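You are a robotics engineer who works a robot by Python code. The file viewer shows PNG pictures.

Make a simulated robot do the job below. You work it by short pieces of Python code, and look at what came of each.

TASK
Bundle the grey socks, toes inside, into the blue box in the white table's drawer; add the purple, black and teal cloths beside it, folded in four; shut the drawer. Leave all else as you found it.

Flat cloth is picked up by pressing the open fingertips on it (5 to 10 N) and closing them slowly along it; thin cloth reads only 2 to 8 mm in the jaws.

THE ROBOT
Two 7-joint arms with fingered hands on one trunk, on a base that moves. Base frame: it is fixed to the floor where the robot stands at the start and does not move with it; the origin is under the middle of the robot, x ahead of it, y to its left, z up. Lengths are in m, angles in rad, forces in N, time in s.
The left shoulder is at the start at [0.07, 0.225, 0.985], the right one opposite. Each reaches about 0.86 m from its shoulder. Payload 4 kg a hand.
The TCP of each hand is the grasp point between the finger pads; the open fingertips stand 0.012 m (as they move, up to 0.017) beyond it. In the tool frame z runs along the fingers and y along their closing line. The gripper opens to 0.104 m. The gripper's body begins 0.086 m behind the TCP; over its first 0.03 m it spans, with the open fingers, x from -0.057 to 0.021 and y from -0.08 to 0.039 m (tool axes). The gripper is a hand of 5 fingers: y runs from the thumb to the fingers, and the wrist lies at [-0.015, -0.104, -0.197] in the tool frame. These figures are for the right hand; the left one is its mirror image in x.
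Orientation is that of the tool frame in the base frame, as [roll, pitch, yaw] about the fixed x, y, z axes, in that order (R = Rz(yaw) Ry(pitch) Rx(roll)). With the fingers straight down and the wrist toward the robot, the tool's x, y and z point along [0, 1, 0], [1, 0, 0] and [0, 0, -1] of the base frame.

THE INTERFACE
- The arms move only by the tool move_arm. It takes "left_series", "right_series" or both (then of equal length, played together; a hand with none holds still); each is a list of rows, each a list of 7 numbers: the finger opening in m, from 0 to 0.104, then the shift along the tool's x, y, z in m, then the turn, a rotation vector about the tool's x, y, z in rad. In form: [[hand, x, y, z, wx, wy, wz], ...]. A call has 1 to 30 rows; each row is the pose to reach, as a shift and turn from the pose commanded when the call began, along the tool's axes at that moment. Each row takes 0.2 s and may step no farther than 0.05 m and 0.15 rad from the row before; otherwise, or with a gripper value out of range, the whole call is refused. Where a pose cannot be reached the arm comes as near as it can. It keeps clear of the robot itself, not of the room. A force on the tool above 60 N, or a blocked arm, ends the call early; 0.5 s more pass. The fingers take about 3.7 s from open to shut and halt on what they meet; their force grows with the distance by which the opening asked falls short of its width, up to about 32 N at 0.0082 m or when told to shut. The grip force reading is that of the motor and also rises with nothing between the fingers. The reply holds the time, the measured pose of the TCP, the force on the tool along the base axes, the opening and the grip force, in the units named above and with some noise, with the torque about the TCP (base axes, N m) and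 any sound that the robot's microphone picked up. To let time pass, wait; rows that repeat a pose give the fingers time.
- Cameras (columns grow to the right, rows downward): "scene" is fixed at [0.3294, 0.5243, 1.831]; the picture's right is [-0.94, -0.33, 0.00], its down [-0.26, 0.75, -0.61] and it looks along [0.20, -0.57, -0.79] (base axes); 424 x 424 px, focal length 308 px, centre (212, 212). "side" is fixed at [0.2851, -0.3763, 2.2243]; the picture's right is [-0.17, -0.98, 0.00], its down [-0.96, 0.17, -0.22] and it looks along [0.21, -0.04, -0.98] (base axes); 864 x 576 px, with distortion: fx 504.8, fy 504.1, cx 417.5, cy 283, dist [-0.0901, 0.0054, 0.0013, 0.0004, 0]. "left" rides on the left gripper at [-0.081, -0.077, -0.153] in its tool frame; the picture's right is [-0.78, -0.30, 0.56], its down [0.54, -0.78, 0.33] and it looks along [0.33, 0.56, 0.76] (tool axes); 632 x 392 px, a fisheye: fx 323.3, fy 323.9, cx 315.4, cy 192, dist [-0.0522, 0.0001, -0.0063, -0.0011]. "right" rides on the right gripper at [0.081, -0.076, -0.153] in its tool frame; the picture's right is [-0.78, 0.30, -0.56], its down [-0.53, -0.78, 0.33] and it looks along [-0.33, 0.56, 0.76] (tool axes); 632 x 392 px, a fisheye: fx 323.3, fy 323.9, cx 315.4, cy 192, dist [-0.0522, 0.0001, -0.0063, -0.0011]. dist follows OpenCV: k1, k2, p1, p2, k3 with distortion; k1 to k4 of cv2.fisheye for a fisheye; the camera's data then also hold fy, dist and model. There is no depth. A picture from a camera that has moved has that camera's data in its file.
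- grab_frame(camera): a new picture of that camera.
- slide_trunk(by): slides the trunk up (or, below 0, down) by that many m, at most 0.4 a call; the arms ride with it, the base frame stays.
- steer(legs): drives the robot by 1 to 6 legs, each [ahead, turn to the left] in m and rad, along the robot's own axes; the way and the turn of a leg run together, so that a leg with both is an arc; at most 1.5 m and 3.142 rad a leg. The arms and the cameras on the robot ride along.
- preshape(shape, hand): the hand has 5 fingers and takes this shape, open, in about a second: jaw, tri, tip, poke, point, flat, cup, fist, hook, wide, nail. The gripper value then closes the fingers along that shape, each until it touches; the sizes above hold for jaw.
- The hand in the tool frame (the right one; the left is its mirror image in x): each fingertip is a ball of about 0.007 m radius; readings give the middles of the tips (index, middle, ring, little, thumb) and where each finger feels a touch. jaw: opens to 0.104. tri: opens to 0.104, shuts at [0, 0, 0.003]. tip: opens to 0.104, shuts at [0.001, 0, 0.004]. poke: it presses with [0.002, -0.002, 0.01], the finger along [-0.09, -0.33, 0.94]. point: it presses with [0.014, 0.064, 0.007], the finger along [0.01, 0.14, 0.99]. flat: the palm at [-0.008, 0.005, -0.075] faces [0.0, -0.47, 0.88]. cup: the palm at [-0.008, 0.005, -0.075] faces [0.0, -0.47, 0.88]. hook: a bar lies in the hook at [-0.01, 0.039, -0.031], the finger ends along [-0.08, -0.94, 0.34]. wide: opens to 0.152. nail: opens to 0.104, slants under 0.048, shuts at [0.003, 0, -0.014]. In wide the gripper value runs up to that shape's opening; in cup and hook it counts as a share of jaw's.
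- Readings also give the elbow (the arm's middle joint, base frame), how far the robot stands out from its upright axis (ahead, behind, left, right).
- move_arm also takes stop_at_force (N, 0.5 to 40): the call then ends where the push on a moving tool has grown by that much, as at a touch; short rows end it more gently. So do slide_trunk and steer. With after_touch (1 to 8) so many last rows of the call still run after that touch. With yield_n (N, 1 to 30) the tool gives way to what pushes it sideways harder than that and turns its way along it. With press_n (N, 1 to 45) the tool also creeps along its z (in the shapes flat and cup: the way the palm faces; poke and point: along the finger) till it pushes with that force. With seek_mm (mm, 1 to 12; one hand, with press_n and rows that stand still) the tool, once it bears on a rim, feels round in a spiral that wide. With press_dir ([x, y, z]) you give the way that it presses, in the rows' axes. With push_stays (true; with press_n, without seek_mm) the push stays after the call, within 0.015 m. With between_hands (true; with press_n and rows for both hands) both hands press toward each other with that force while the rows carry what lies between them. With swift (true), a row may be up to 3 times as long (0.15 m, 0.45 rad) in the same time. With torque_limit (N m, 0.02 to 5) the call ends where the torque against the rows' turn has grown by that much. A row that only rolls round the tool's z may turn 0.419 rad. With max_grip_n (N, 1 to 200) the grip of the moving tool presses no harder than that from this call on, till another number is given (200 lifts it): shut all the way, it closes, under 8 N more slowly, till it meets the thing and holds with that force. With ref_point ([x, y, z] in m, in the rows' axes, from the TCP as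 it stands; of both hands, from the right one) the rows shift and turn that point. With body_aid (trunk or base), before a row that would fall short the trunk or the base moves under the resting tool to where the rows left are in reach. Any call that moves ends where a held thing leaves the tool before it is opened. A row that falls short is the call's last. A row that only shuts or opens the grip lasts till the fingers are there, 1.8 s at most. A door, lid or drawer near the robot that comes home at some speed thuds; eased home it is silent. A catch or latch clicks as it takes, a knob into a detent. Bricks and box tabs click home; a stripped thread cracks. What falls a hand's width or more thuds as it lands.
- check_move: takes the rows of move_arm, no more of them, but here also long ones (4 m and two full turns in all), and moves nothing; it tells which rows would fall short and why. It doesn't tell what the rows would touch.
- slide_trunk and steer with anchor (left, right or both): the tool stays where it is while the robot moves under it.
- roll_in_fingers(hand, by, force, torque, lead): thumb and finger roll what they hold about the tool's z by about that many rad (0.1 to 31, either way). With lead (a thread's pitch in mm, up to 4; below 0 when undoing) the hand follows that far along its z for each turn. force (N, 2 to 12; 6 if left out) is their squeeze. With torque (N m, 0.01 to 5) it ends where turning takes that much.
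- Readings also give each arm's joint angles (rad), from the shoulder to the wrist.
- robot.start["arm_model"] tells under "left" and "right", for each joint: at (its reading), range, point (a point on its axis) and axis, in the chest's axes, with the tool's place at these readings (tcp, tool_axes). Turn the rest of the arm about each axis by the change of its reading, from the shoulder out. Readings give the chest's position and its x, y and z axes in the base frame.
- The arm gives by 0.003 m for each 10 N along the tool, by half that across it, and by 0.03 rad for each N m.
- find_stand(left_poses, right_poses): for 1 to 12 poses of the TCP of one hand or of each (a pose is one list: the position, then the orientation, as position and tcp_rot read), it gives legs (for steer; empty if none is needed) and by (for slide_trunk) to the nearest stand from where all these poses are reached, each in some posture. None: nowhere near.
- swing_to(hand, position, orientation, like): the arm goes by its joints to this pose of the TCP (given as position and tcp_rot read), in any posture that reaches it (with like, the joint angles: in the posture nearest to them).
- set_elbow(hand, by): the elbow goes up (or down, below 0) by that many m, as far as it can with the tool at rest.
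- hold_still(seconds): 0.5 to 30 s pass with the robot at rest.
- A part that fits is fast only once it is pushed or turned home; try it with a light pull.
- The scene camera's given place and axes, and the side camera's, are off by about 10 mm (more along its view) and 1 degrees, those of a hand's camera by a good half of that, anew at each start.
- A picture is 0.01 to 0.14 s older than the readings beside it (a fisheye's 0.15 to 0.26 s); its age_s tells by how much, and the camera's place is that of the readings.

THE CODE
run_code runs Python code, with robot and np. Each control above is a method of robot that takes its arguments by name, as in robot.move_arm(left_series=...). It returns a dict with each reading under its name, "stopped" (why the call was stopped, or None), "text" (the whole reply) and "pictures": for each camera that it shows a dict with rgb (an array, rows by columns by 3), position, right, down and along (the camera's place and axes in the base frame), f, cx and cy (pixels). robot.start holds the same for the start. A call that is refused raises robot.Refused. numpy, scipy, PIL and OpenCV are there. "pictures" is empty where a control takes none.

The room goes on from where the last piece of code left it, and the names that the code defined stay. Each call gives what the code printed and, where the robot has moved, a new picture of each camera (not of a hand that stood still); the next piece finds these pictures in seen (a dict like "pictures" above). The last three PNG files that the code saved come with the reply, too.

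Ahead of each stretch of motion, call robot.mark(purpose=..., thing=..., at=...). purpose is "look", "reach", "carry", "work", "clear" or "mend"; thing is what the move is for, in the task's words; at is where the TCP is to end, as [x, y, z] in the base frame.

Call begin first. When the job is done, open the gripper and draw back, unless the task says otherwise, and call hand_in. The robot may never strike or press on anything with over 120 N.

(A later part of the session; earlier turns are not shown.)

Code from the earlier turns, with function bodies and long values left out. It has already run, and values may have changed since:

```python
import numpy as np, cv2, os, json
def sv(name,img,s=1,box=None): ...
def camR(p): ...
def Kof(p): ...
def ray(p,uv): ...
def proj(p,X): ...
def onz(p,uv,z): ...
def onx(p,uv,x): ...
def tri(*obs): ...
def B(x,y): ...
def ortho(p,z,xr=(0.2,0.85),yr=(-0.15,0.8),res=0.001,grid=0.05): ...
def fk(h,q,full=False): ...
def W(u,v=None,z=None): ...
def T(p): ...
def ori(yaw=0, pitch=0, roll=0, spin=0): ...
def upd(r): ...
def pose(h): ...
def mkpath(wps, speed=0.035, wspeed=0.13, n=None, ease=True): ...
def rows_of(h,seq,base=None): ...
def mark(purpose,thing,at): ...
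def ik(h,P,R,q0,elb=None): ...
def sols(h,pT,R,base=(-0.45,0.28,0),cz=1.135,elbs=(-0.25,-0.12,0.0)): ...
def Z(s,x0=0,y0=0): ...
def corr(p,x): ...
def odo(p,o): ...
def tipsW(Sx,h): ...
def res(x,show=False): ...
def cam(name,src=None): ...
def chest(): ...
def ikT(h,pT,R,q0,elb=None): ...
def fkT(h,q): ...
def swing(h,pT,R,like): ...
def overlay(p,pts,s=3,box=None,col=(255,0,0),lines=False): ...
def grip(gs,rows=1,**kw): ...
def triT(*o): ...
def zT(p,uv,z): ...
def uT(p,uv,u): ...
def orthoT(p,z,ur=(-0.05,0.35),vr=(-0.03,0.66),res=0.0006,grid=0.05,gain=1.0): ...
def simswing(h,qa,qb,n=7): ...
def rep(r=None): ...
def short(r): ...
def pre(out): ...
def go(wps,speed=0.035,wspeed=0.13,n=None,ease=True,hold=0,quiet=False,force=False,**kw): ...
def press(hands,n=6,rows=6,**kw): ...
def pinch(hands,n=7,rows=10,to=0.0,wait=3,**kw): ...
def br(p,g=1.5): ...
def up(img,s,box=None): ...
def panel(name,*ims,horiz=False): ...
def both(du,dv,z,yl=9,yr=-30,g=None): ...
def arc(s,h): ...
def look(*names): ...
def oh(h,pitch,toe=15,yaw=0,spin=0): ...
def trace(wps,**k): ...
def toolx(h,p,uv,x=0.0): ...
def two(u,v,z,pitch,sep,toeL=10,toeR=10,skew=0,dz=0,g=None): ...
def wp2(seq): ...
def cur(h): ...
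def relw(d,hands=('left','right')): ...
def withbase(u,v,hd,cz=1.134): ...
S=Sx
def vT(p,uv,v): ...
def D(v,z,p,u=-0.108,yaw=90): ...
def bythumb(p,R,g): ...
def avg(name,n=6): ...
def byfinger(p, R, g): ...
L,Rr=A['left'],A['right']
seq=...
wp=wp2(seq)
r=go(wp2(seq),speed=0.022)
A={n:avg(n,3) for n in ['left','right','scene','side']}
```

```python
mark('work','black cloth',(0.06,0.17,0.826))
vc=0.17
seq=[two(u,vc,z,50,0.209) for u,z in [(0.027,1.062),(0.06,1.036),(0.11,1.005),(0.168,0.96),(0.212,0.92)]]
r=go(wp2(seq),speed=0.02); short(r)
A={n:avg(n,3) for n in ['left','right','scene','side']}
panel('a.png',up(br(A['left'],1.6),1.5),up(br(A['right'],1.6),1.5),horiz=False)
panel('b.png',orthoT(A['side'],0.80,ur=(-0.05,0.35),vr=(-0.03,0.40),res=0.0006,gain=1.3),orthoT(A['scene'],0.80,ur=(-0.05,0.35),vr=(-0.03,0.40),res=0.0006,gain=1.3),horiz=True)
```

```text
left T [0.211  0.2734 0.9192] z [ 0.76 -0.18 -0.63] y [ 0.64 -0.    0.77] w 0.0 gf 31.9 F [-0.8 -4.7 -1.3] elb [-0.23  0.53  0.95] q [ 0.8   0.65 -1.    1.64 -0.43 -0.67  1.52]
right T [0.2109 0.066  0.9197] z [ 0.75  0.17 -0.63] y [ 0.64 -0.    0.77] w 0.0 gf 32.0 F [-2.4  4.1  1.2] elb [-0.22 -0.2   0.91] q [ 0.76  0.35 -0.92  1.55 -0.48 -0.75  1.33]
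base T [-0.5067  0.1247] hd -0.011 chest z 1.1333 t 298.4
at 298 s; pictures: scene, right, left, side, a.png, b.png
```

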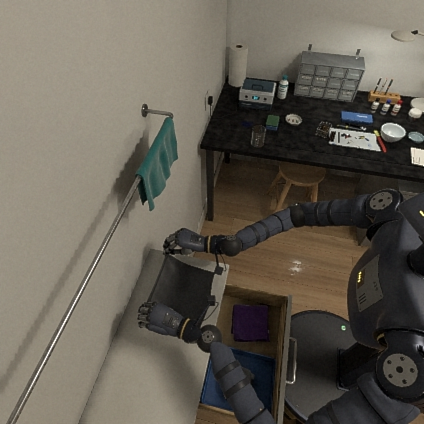

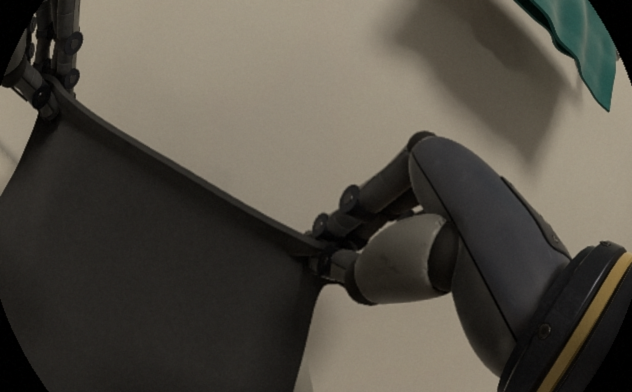

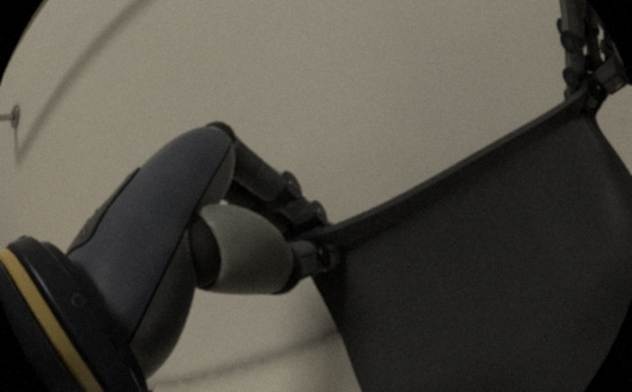

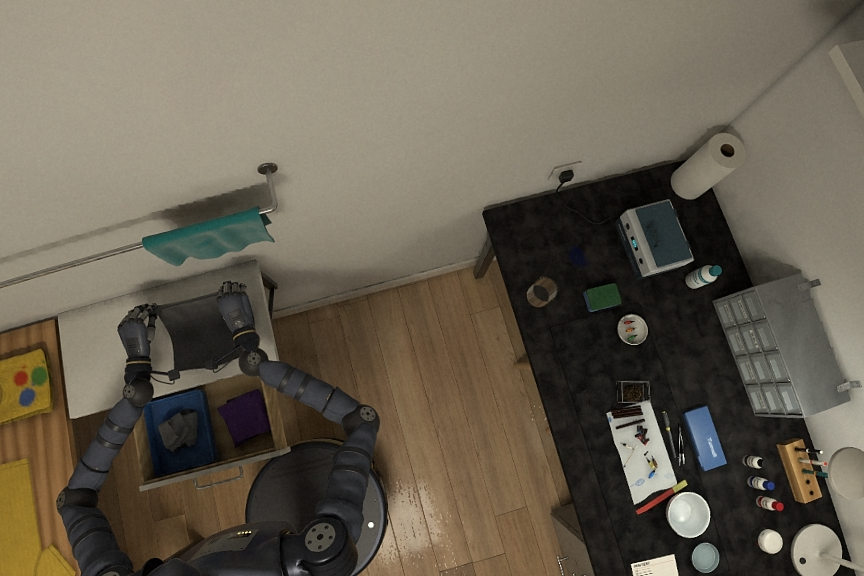

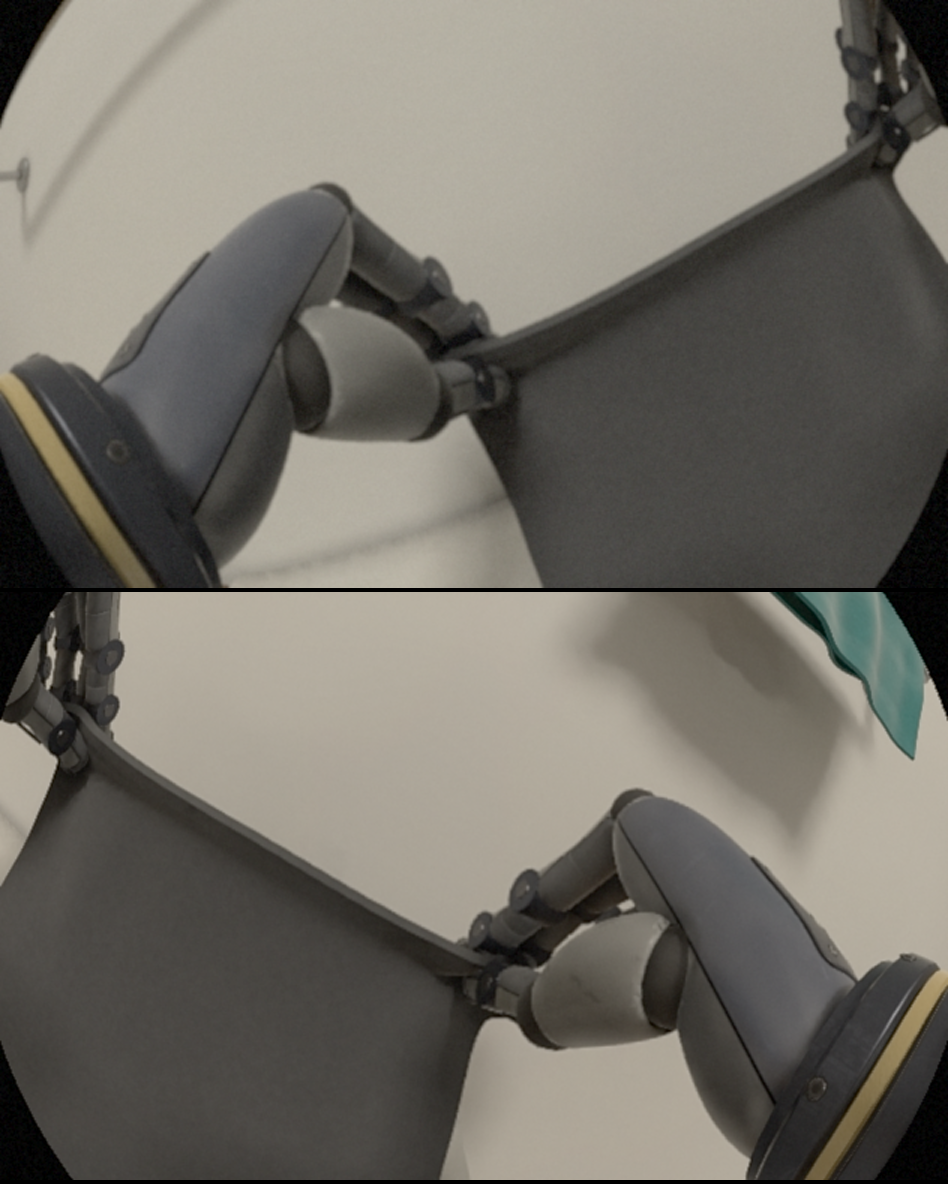

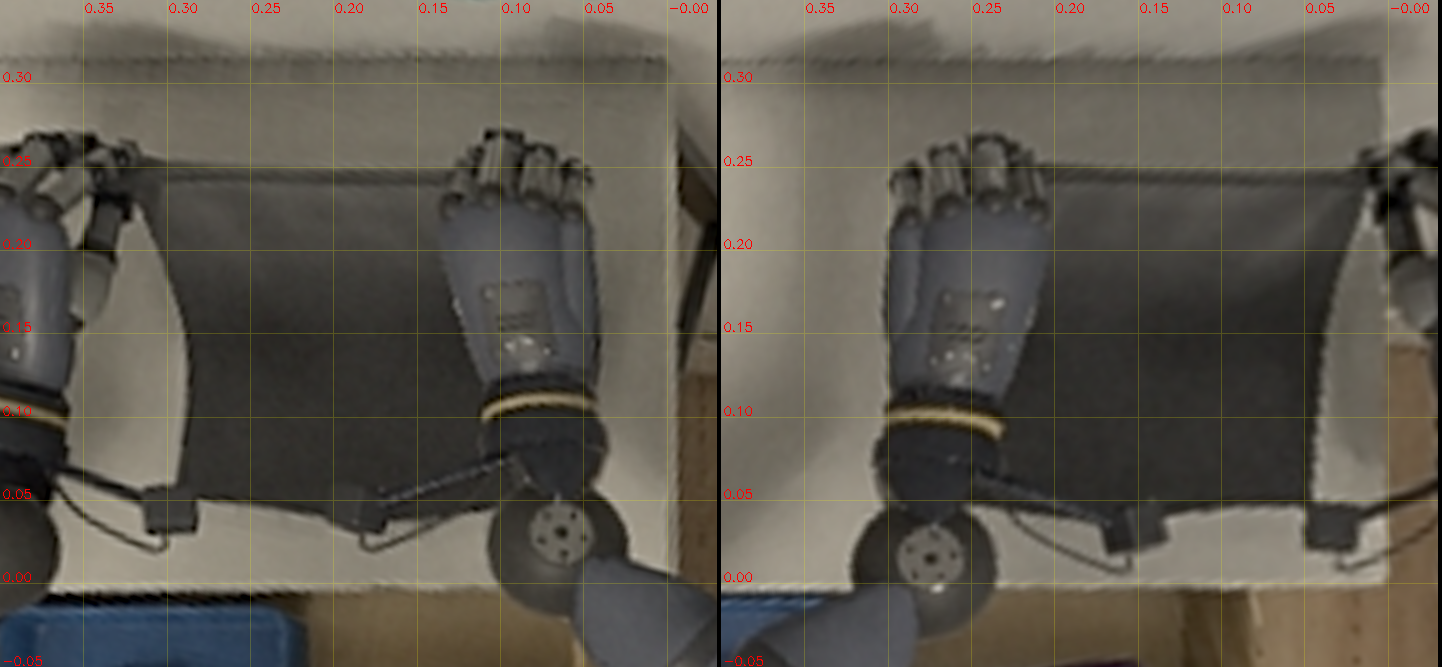

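```python
seq=[two(0.172,vc,0.914,50,0.206),two(0.119,vc,0.886,50,0.206),two(0.084,vc,0.852,49,0.206),two(0.070,vc,0.825,48,0.206)]
r=go(wp2(seq),speed=0.018); short(r)
A={n:avg(n,3) for n in ['left','right','scene','side']}
panel('a.png',up(br(A['left'],1.6),1.5),up(br(A['right'],1.6),1.5),horiz=False)
panel('b.png',orthoT(A['side'],0.80,ur=(-0.05,0.35),vr=(-0.03,0.40),res=0.0006,gain=1.3),orthoT(A['scene'],0.80,ur=(-0.05,0.35),vr=(-0.03,0.40),res=0.0006,gain=1.3),horiz=True)
```

```text
left T [0.0706 0.2733 0.8259] z [ 0.73 -0.17 -0.66] y [0.67 0.   0.74] w 0.0 gf 32.3 F [ 0.5 -5.3 -0.1] elb [-0.32  0.57  0.91] q [ 0.42  0.79 -1.02  1.95 -0.77 -0.84  1.71]
right T [0.0704 0.0664 0.8253] z [ 0.73  0.18 -0.66] y [0.67 0.   0.75] w 0.0 gf 32.2 F [-0.5  2.7  2. ] elb [-0.32 -0.24  0.86] q [ 0.39  0.48 -0.99  1.87 -0.79 -0.88  1.49]
base T [-0.5067  0.1247] hd -0.011 chest z 1.1333 t 301.2
at 301 s; pictures: scene, right, left, side, a.png, b.png
```

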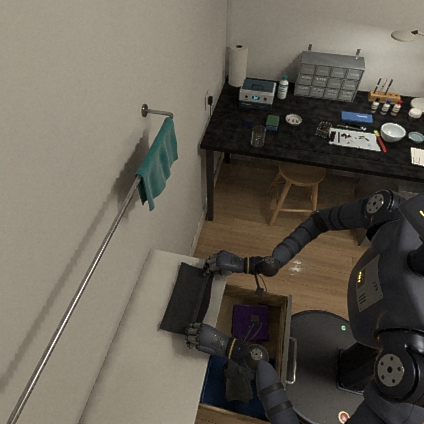

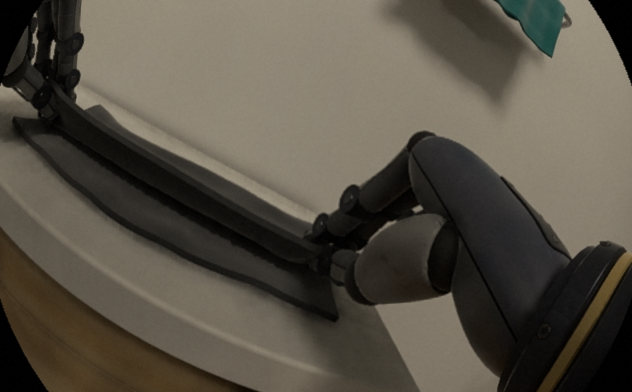

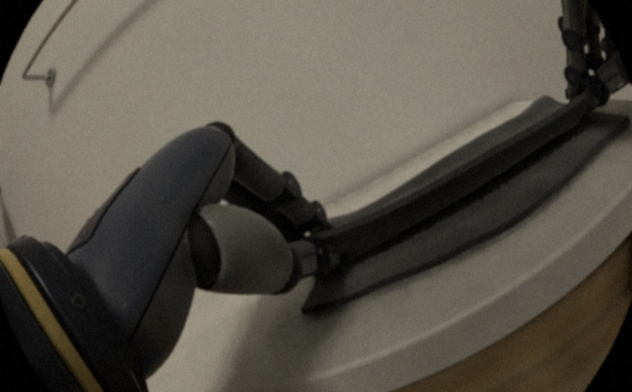

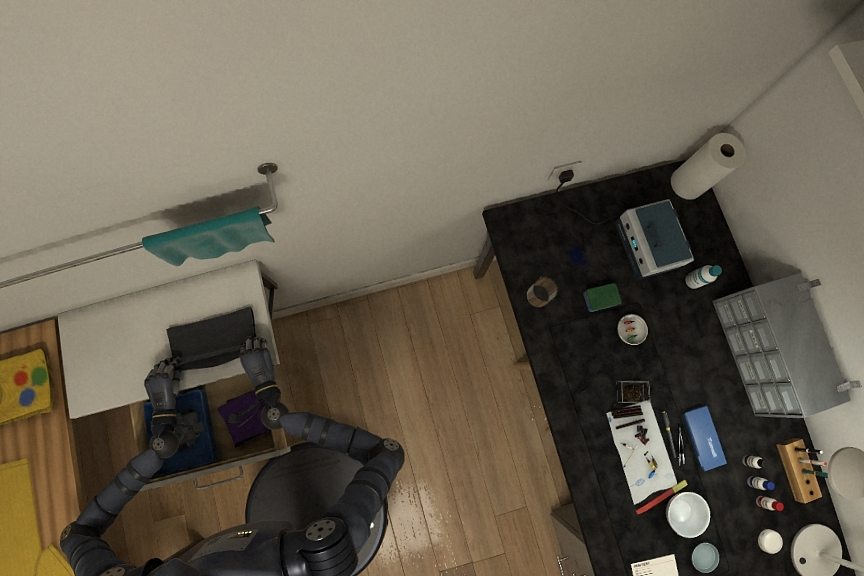

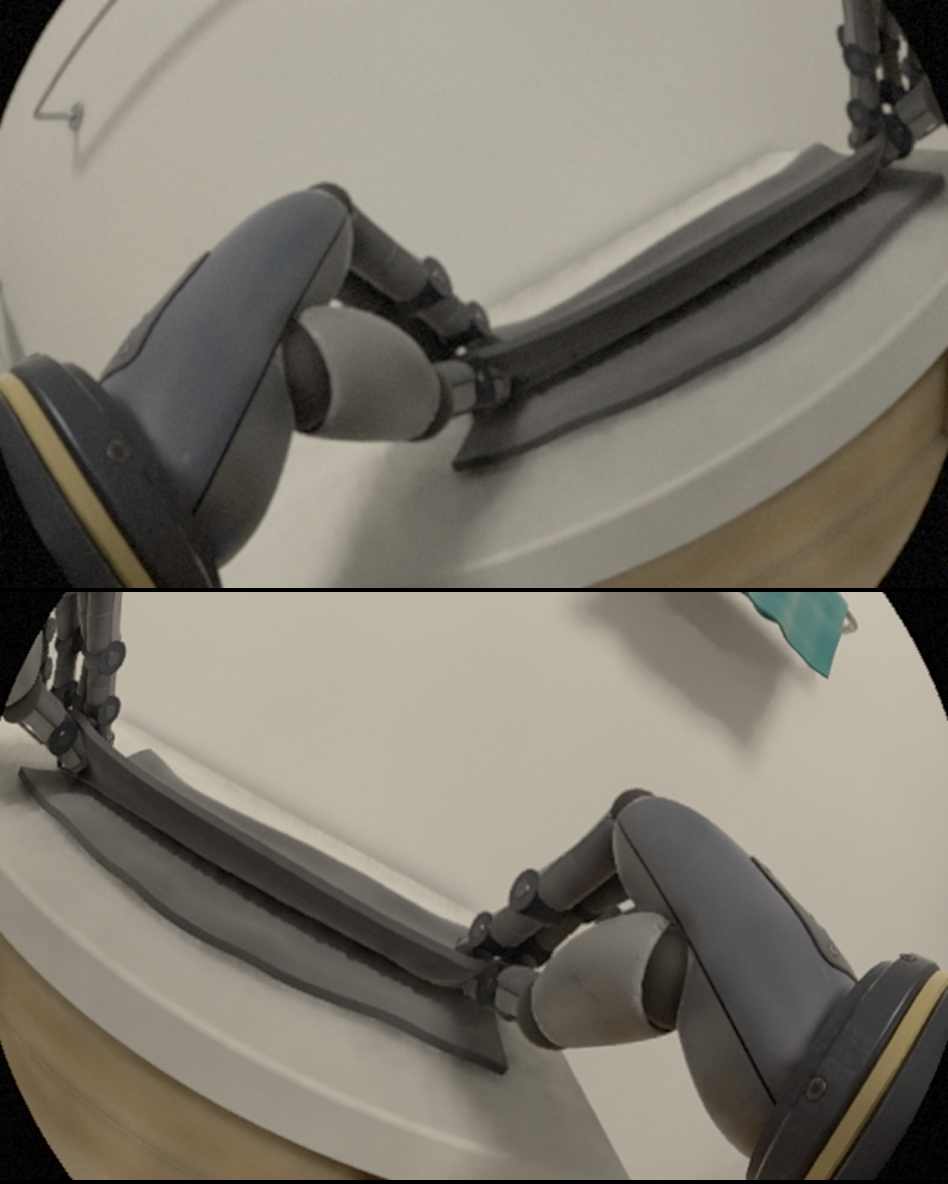

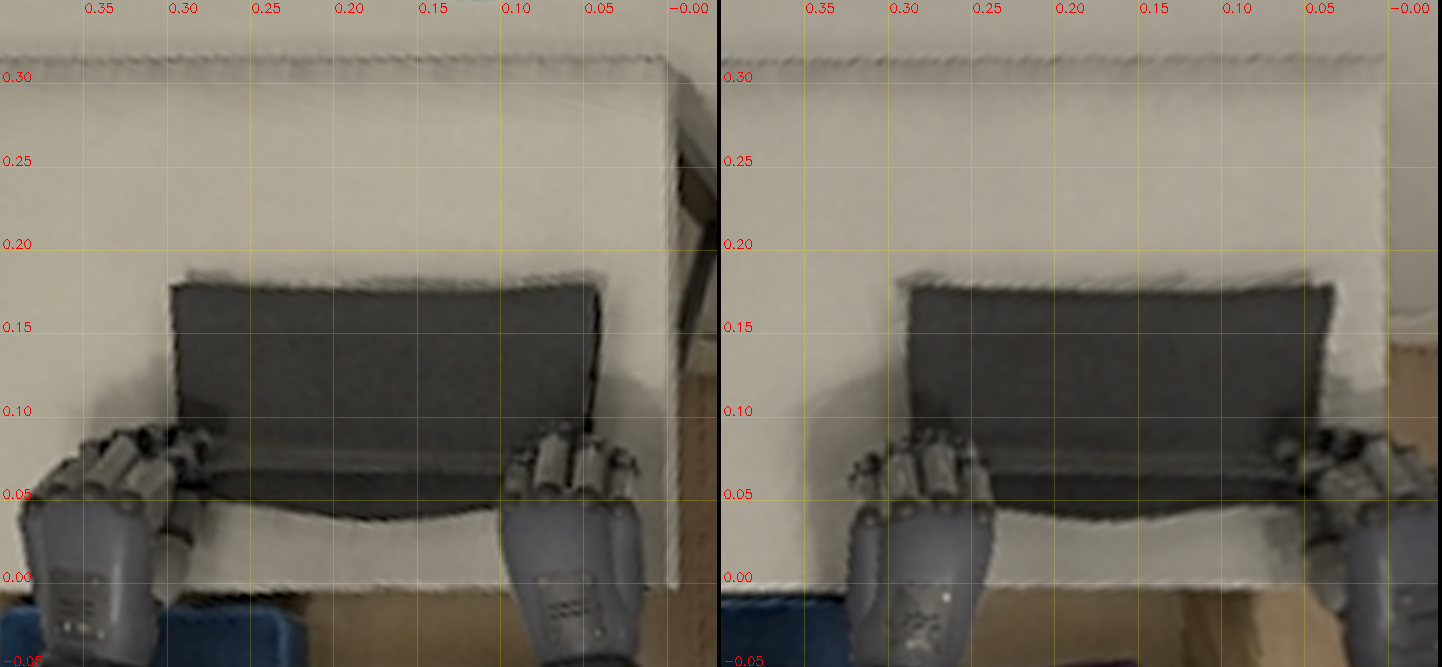

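```python
r=go(wp2([two(0.064,vc,0.824,48,0.204)]),n=2,quiet=True)
mark('clear','black cloth',(0.055,0.02,0.86))
seq=[two(0.065,vc,0.827,48,0.204,g=0.012),two(0.066,vc,0.830,48,0.206,g=0.024)]
r=go(wp2(seq),n=5,quiet=True,ease=False)
seq=[two(0.064,vc,0.831,48,0.25,g=0.026),two(0.058,vc,0.838,45,0.295,g=0.03),two(0.05,vc,0.87,36,0.325,g=0.036)]
r=go(wp2(seq),speed=0.018); short(r)
A={n:avg(n,3) for n in ['left','right','scene','side']}
panel('a.png',up(br(A['left'],1.6),1.5),up(br(A['right'],1.6),1.5),horiz=False)
panel('b.png',orthoT(A['side'],0.803,ur=(-0.05,0.35),vr=(-0.03,0.40),res=0.0006,gain=1.3),orthoT(A['scene'],0.803,ur=(-0.05,0.35),vr=(-0.03,0.40),res=0.0006,gain=1.3),horiz=True)
```

```text
left T [0.0502 0.3325 0.8705] z [ 0.58 -0.17 -0.8 ] y [ 0.81 -0.    0.59] w 0.0355 gf 0.0 F [ 2.5 -0.2  0.1] elb [-0.33  0.63  0.99] q [ 0.55  1.07 -0.99  2.16 -0.22 -0.85  1.53]
right T [0.0498 0.0077 0.8695] z [ 0.58  0.17 -0.8 ] y [0.81 0.   0.59] w 0.0348 gf 0.0 F [-0.7  0.2 -0.1] elb [-0.31 -0.3   0.91] q [ 0.52  0.7  -0.94  2.13 -0.25 -1.04  1.27]
base T [-0.5067  0.1247] hd -0.011 chest z 1.1336 t 305.1
at 305 s; pictures: scene, right, left, side, a.png, b.png
```

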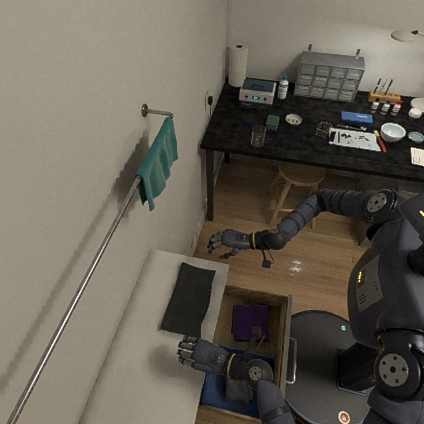

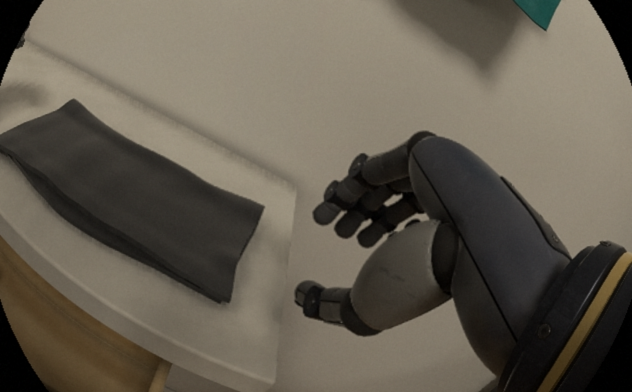

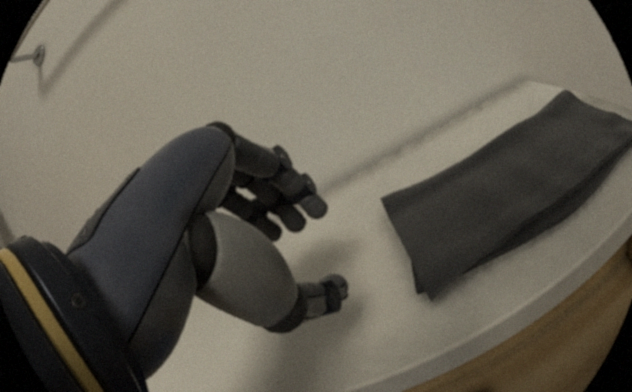

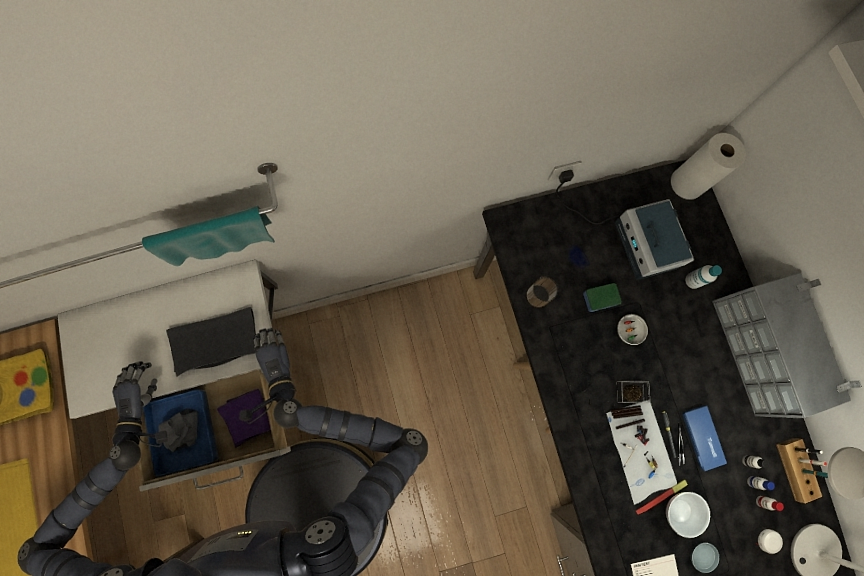

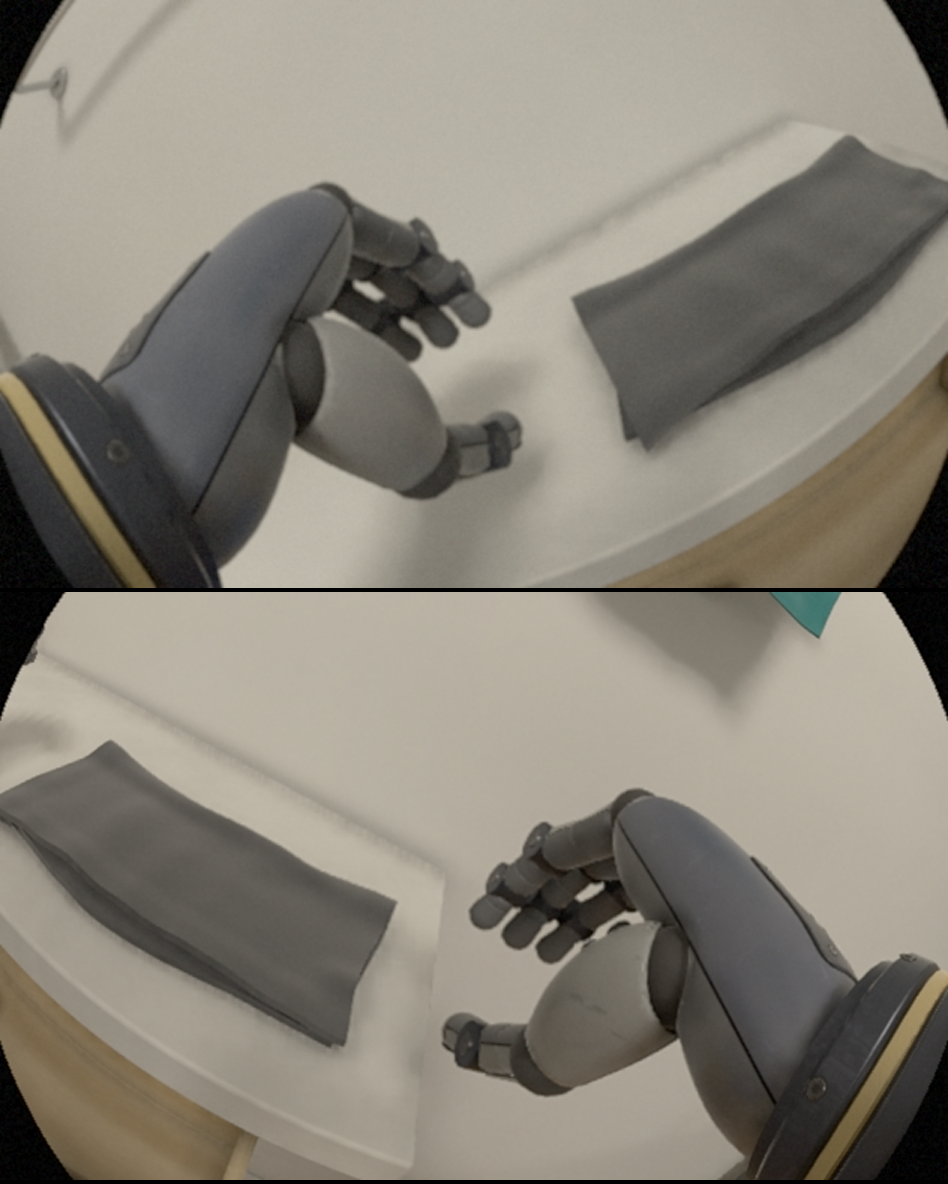

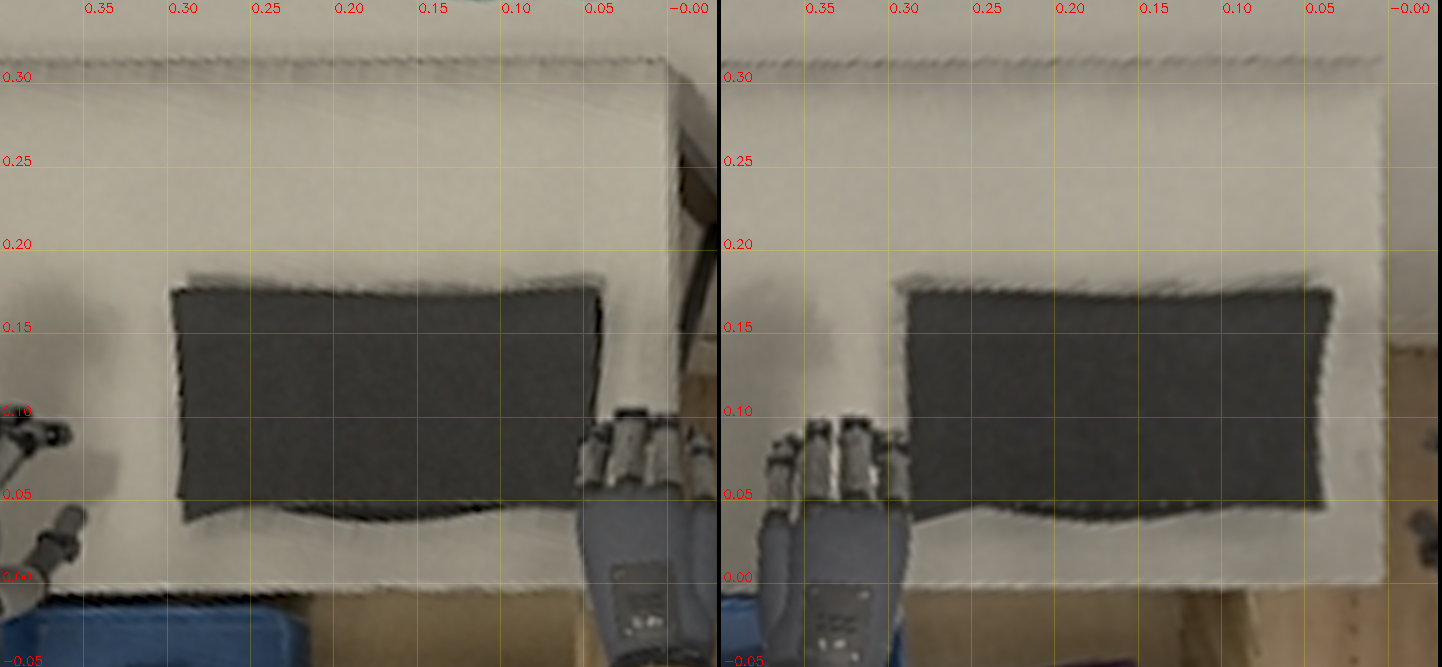

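```python
L,Rr=A['left'],A['right']
print(zT(L,[(650/1.5,450/1.5),(626/1.5,440/1.5),(572/1.5,298/1.5)],0.803))
print(zT(Rr,[(345/1.5,(1045-592)/1.5),(397/1.5,(902-592)/1.5),(110/1.5,(741-592)/1.5)],0.803))
print(triT((L,(572/1.5,298/1.5)),(Rr,(110/1.5,(741-592)/1.5))),triT((L,(850/1.5,136/1.5)),(Rr,(397/1.5,(902-592)/1.5))))
wpM={'right':[((0.062,0.05,0.878),oh('right',20,6,yaw=25),0.042),((0.088,0.115,0.868),ori(yaw=62,pitch=6),0.045),((0.108,0.1665,0.833),ori(yaw=90,pitch=1),0.045)],
     'left':[((0.035,0.37,0.89),oh('left',24,6,yaw=-18),0.034),((0.015,0.405,0.91),ori(yaw=-38,pitch=12),0.034),((0.0,0.43,0.92),ori(yaw=-55,pitch=5),0.034)]}
trace(wpM)
```

```text
[[0.0377 0.2875 0.803 ]
 [0.0502 0.2954 0.803 ]
 [0.1998 0.2919 0.803 ]]
[[0.0491 0.04   0.803 ]
 [0.2029 0.0367 0.803 ]
 [0.1969 0.3115 0.803 ]]
(array([0.1722, 0.2912, 0.8162]), [0.0007, 0.0007]) (array([0.1673, 0.0399, 0.8197]), [0.0007, 0.0007])
right 3 [0.06 0.04 0.88] wr [-0.08 -0.05  1.02] el [-0.25 -0.31  0.97] [ 0.85  0.74 -1.06  2.    0.44 -0.91  0.87] 0.0 0.0
right 7 [0.08 0.09 0.87] wr [-0.   -0.03  1.05] el [-0.19 -0.27  1.01] [ 1.11  0.6  -1.21  1.69  1.09 -0.86  0.17] 0.0 0.0
right 11 [0.1  0.14 0.86] wr [0.08 0.02 1.05] el [-0.14 -0.19  1.02] [ 1.19  0.31 -1.2   1.23  1.52 -1.06 -0.59] 0.0 0.0
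right 14 [0.11 0.17 0.83] wr [0.12 0.06 1.03] el [-0.13 -0.12  1.03] [ 1.23  0.11 -1.18  0.87  1.63 -1.2  -0.99] 0.0 0.0
left 3 [0.04 0.37 0.89] wr [-0.12  0.45  1.02] el [-0.35  0.66  1.07] [ 0.82  1.29 -1.13  2.12  0.42 -0.54  1.09] 0.0 0.0
left 7 [0.02 0.39 0.9 ] wr [-0.1   0.49  1.06] el [-0.35  0.67  1.1 ] [ 1.06  1.37 -1.24  2.03  1.24 -0.54  0.24] 0.0 0.0
left 11 [0.01 0.42 0.92] wr [-0.07  0.52  1.09] el [-0.35  0.67  1.1 ] [ 1.13  1.36 -1.19  1.91  1.72 -0.79 -0.37] 0.0 0.0
left 14 [-0.    0.43  0.92] wr [-0.06  0.54  1.11] el [-0.34  0.66  1.1 ] [ 1.15  1.33 -1.16  1.82  1.86 -0.96 -0.59] 0.0 0.0
at 305 s; pictures: none, as the robot has not moved
```

```python
mark('reach','black cloth',(0.107,0.166,0.812))
wpM['right'][-1]=((0.107,0.166,0.828),ori(yaw=90,pitch=1),0.045)
r=go(wpM,speed=0.035,quiet=True)
r=go({'right':[((0.107,0.166,0.808),ori(yaw=90,pitch=1),0.045)]},n=4,stop_at_force=6); short(r)
print([np.round(T(t),4) for t in tipsW(S,'right')])
print([l for l in r['text'].split('\n') if 'touch' in l])
A={n:avg(n,3) for n in ['left','right','scene','side']}
panel('a.png',up(br(A['left'],1.6),1.5),up(br(A['right'],1.6),1.5),horiz=False)
```

```text
STOPPED: stopped in row 4 (right hand): the force on the tool changed by as much as was asked; the commanded pose now lies on the row's line, as far along as the tool got
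left T [-0.      0.4301  0.9198] z [ 0.05 -0.07 -1.  ] y [ 0.57 -0.81  0.09] w 0.0344 gf 0.0 F [-0.6 -1.3  0.9] elb [-0.34  0.66  1.1 ] q [ 1.2   1.33 -1.21  1.82  1.87 -0.95 -0.59]
right T [0.1076 0.166  0.8178] z [ 0.    0.02 -1.  ] y [0.   1.   0.02] w 0.0444 gf 0.0 F [-0.4 -0.5  3. ] elb [-0.13 -0.12  1.03] q [ 1.23  0.11 -1.24  0.86  1.67 -1.16 -1.01]
base T [-0.5067  0.1247] hd -0.011 chest z 1.133 t 309.9
  | stopped in row 4 (right hand): the force on the tool changed by as much as was asked; the commanded pose now lies on the row's line, as far along as the tool got
[array([0.1009, 0.1949, 0.8149]), array([0.1187, 0.1955, 0.8149]), array([0.1352, 0.1959, 0.8188]), array([0.1496, 0.1971, 0.8314]), array([0.1071, 0.1358, 0.8143])]
[]
at 310 s; pictures: scene, right, left, side, a.png
```

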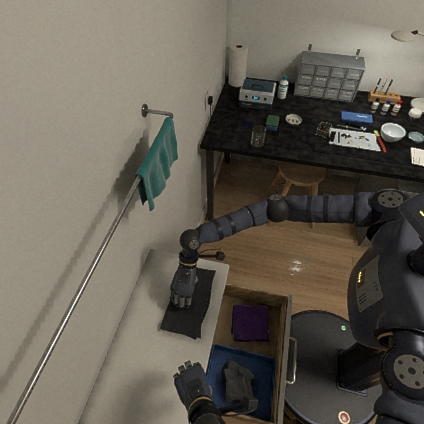

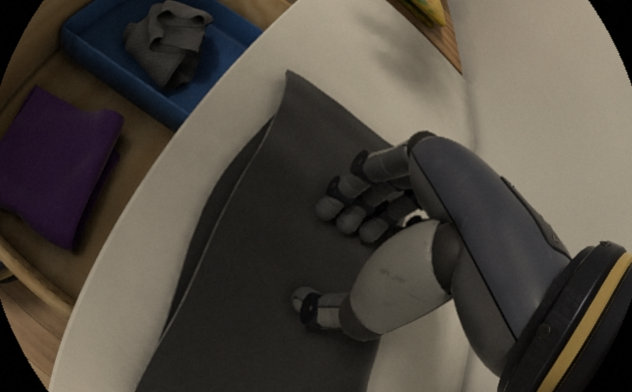

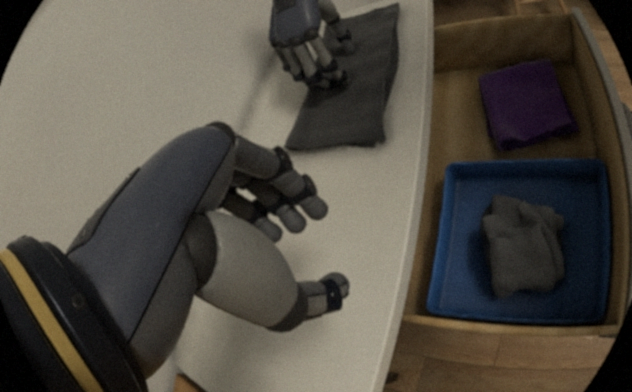

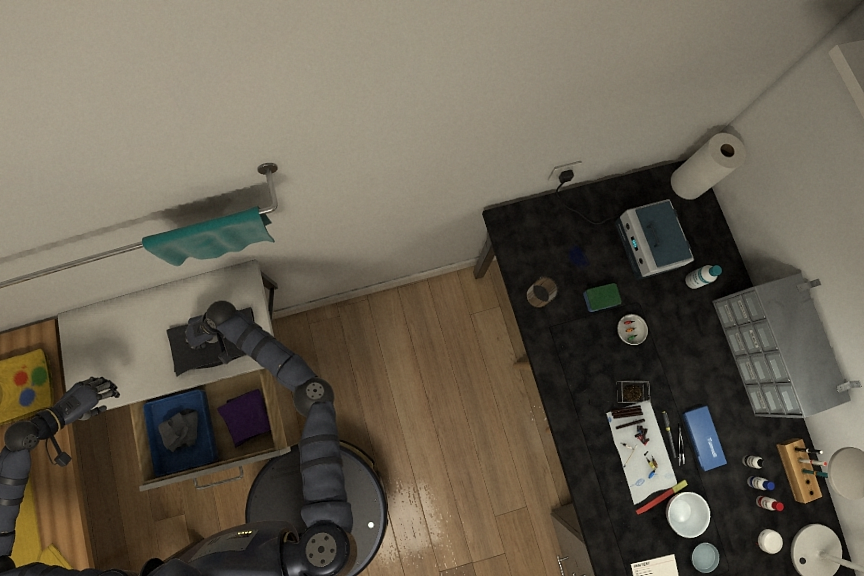

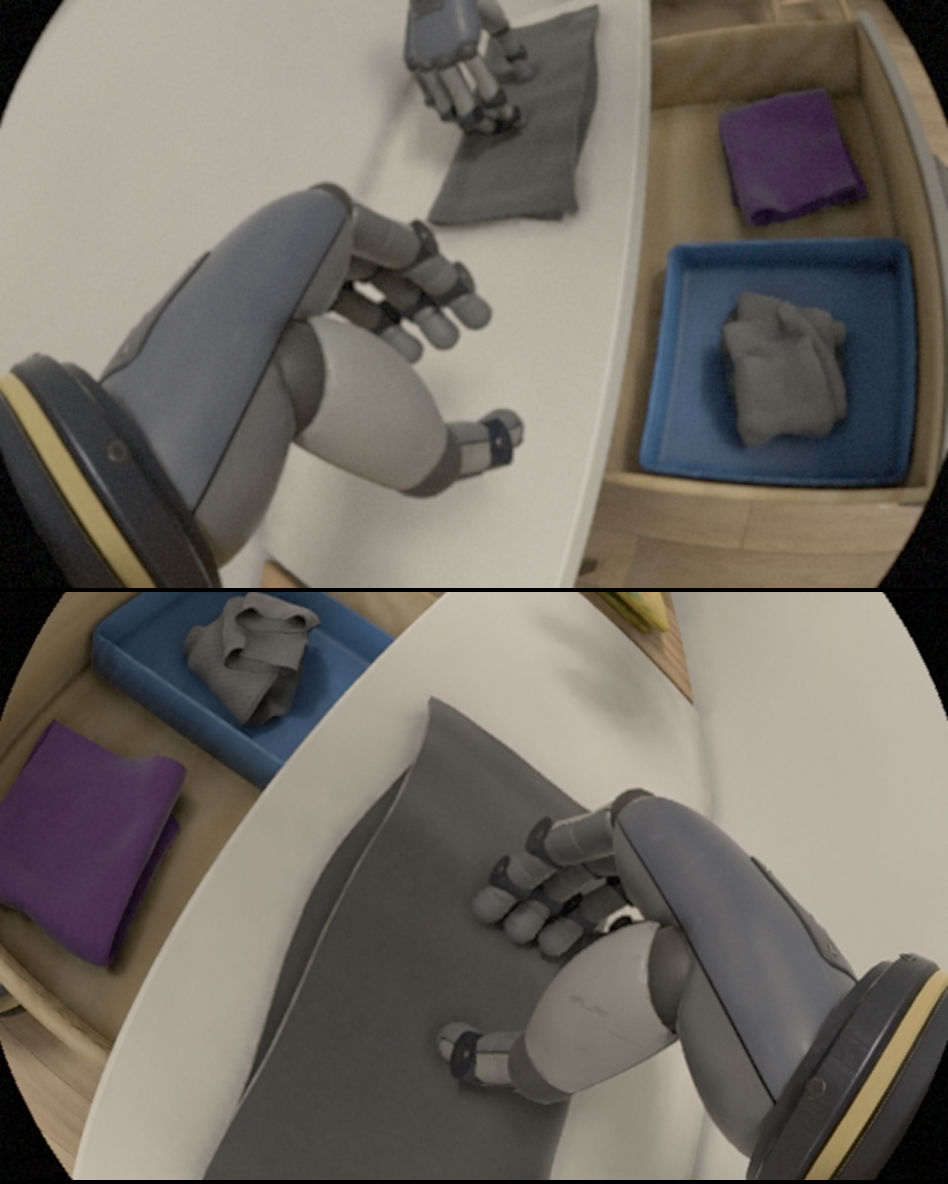

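```python
r=press(['right'],7,4); short(r)
r=pinch(['right'],7,10); short(r)
A={n:avg(n,3) for n in ['left','right','scene','side']}
panel('a.png',up(br(A['left'],1.6),4,(240,0,440,180)),up(br(A['right'],1.6),1.5),horiz=False)
```

```text
left T [-0.0002  0.43    0.9201] z [ 0.05 -0.07 -1.  ] y [ 0.57 -0.81  0.09] w 0.0344 gf 0.0 F [-0.6 -1.3  0.8] elb [-0.34  0.66  1.1 ] q [ 1.2   1.33 -1.21  1.82  1.87 -0.95 -0.59]
right T [0.1075 0.1663 0.8167] z [ 0.    0.02 -1.  ] y [0.   1.   0.02] w 0.0448 gf 0.1 F [-0.7 -1.2  6.5] elb [-0.13 -0.12  1.03] q [ 1.22  0.11 -1.24  0.85  1.67 -1.15 -1.02]
base T [-0.5067  0.1247] hd -0.011 chest z 1.133 t 311.2
left T [-0.0002  0.4302  0.9201] z [ 0.05 -0.07 -1.  ] y [ 0.57 -0.81  0.09] w 0.0344 gf 0.0 F [-0.6 -1.5  0.9] elb [-0.34  0.66  1.1 ] q [ 1.2   1.33 -1.21  1.82  1.87 -0.95 -0.59]
right T [0.1076 0.167  0.8171] z [ 0.    0.02 -1.  ] y [0.   1.   0.02] w 0.0081 gf 32.6 F [-0.2 -0.7  7.3] elb [-0.13 -0.12  1.03] q [ 1.22  0.11 -1.24  0.86  1.67 -1.15 -1.02]
base T [-0.5067  0.1247] hd -0.011 chest z 1.133 t 315.9
at 316 s; pictures: scene, right, side, a.png
```

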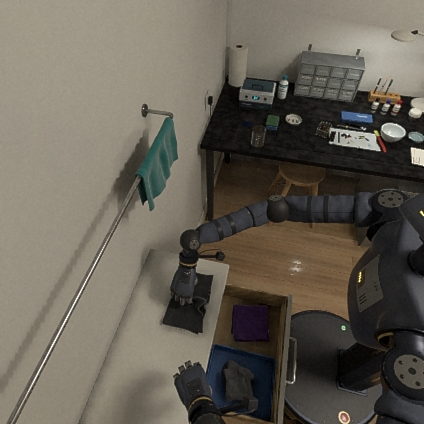

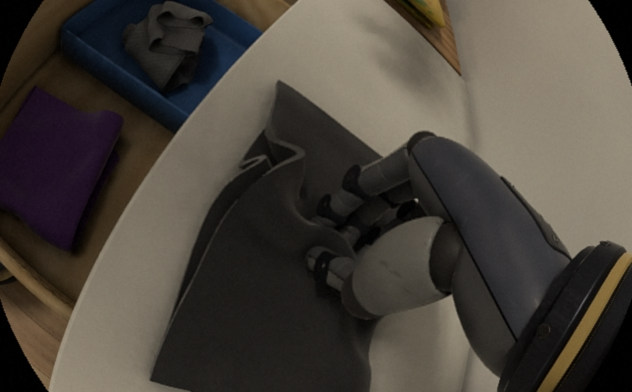

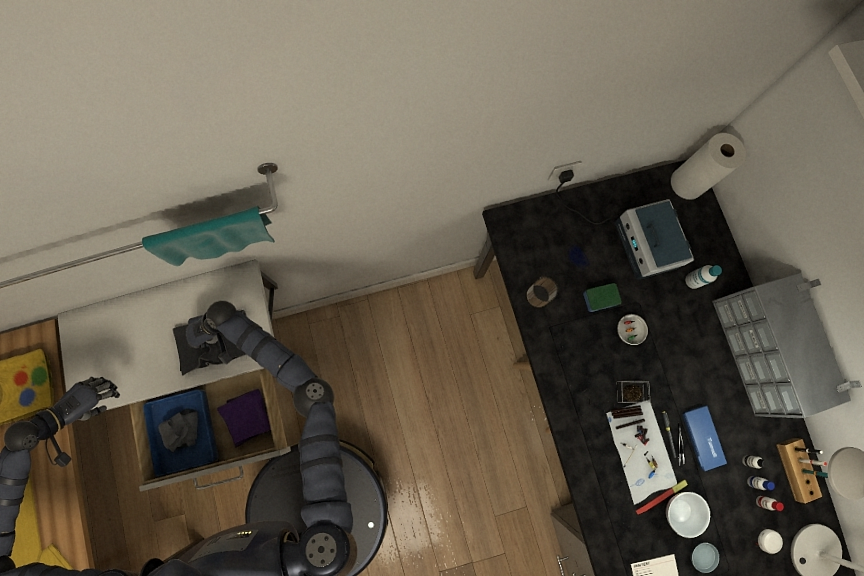

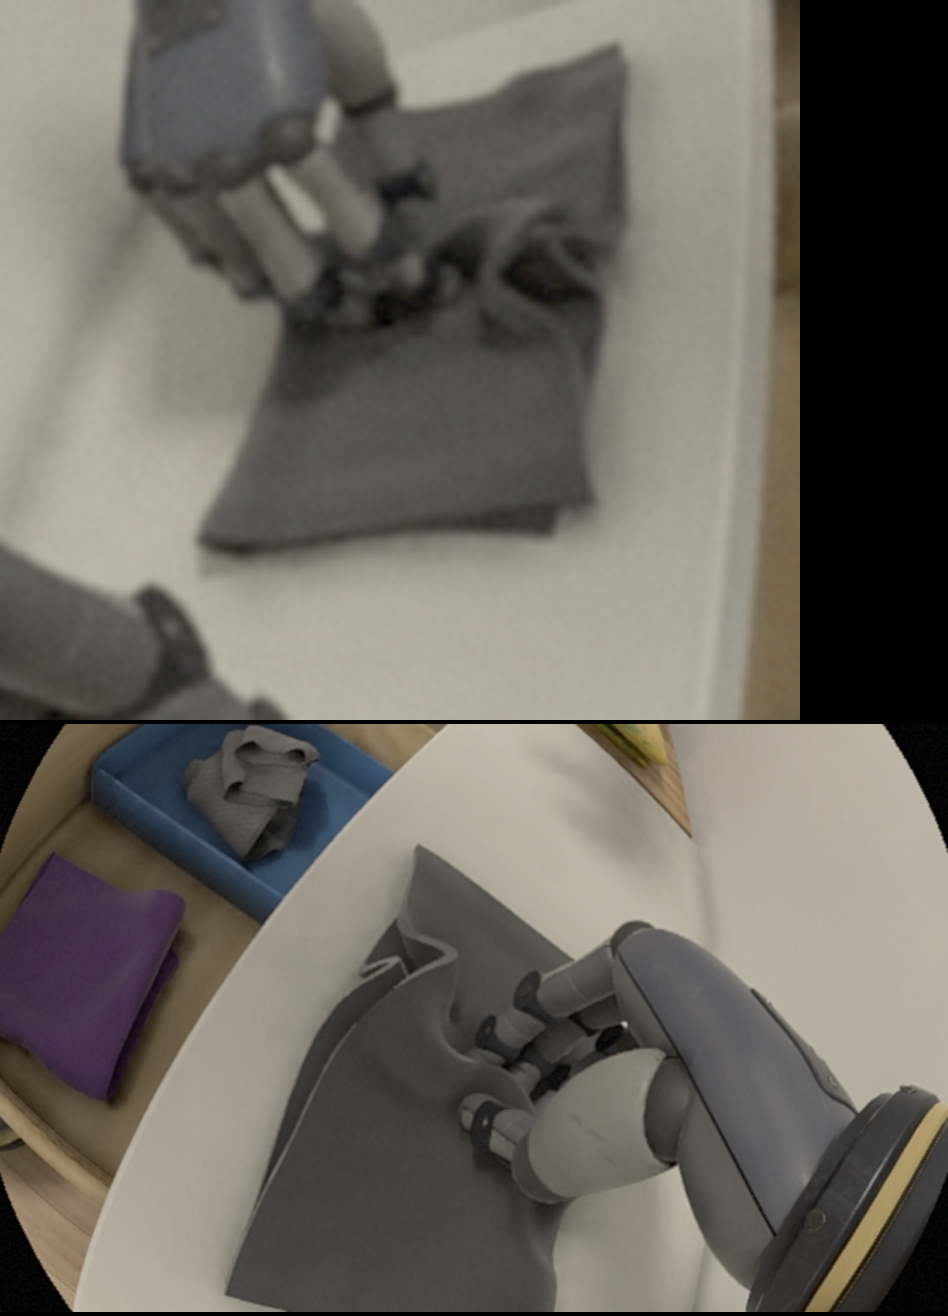

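```python
mark('carry','black cloth',(-0.113,0.12,0.72))
wp={'right':[((0.105,0.167,0.87),ori(yaw=90,pitch=2),0),((0.075,0.18,0.945),ori(yaw=90,pitch=5),0),((-0.01,0.205,0.96),ori(yaw=90,pitch=10),0),((-0.095,0.228,0.925),ori(yaw=90,pitch=18),0),((-0.113,0.24,0.875),ori(yaw=90,pitch=25),0)]}
r=go(wp,speed=0.03); short(r)
A={n:avg(n,4) for n in ['left','right','scene','side']}
panel('a.png',up(br(A['left'],1.8),3.6,(410,0,632,222)),up(br(A['scene'],1.5),8,(200,275,290,375)),horiz=True)
panel('b.png',up(br(A['right'],1.8),2.5,(100,60,500,392)),horiz=False)
```

```text
left T [0.0005 0.4301 0.9199] z [ 0.05 -0.07 -1.  ] y [ 0.57 -0.81  0.09] w 0.0344 gf 0.0 F [-0.7 -0.8  0.2] elb [-0.34  0.66  1.1 ] q [ 1.2   1.33 -1.21  1.82  1.87 -0.95 -0.59]
right T [-0.1137  0.2395  0.8705] z [-0.    0.42 -0.91] y [0.   0.91 0.42] w 0.003 gf 32.2 F [-0.3 -1.5  0.7] elb [-0.19 -0.23  0.96] q [ 0.96  0.45 -1.27  1.92  1.4  -0.71 -0.38]
base T [-0.5067  0.1247] hd -0.011 chest z 1.1323 t 319.2
at 320 s; pictures: scene, right, side, a.png, b.png
```

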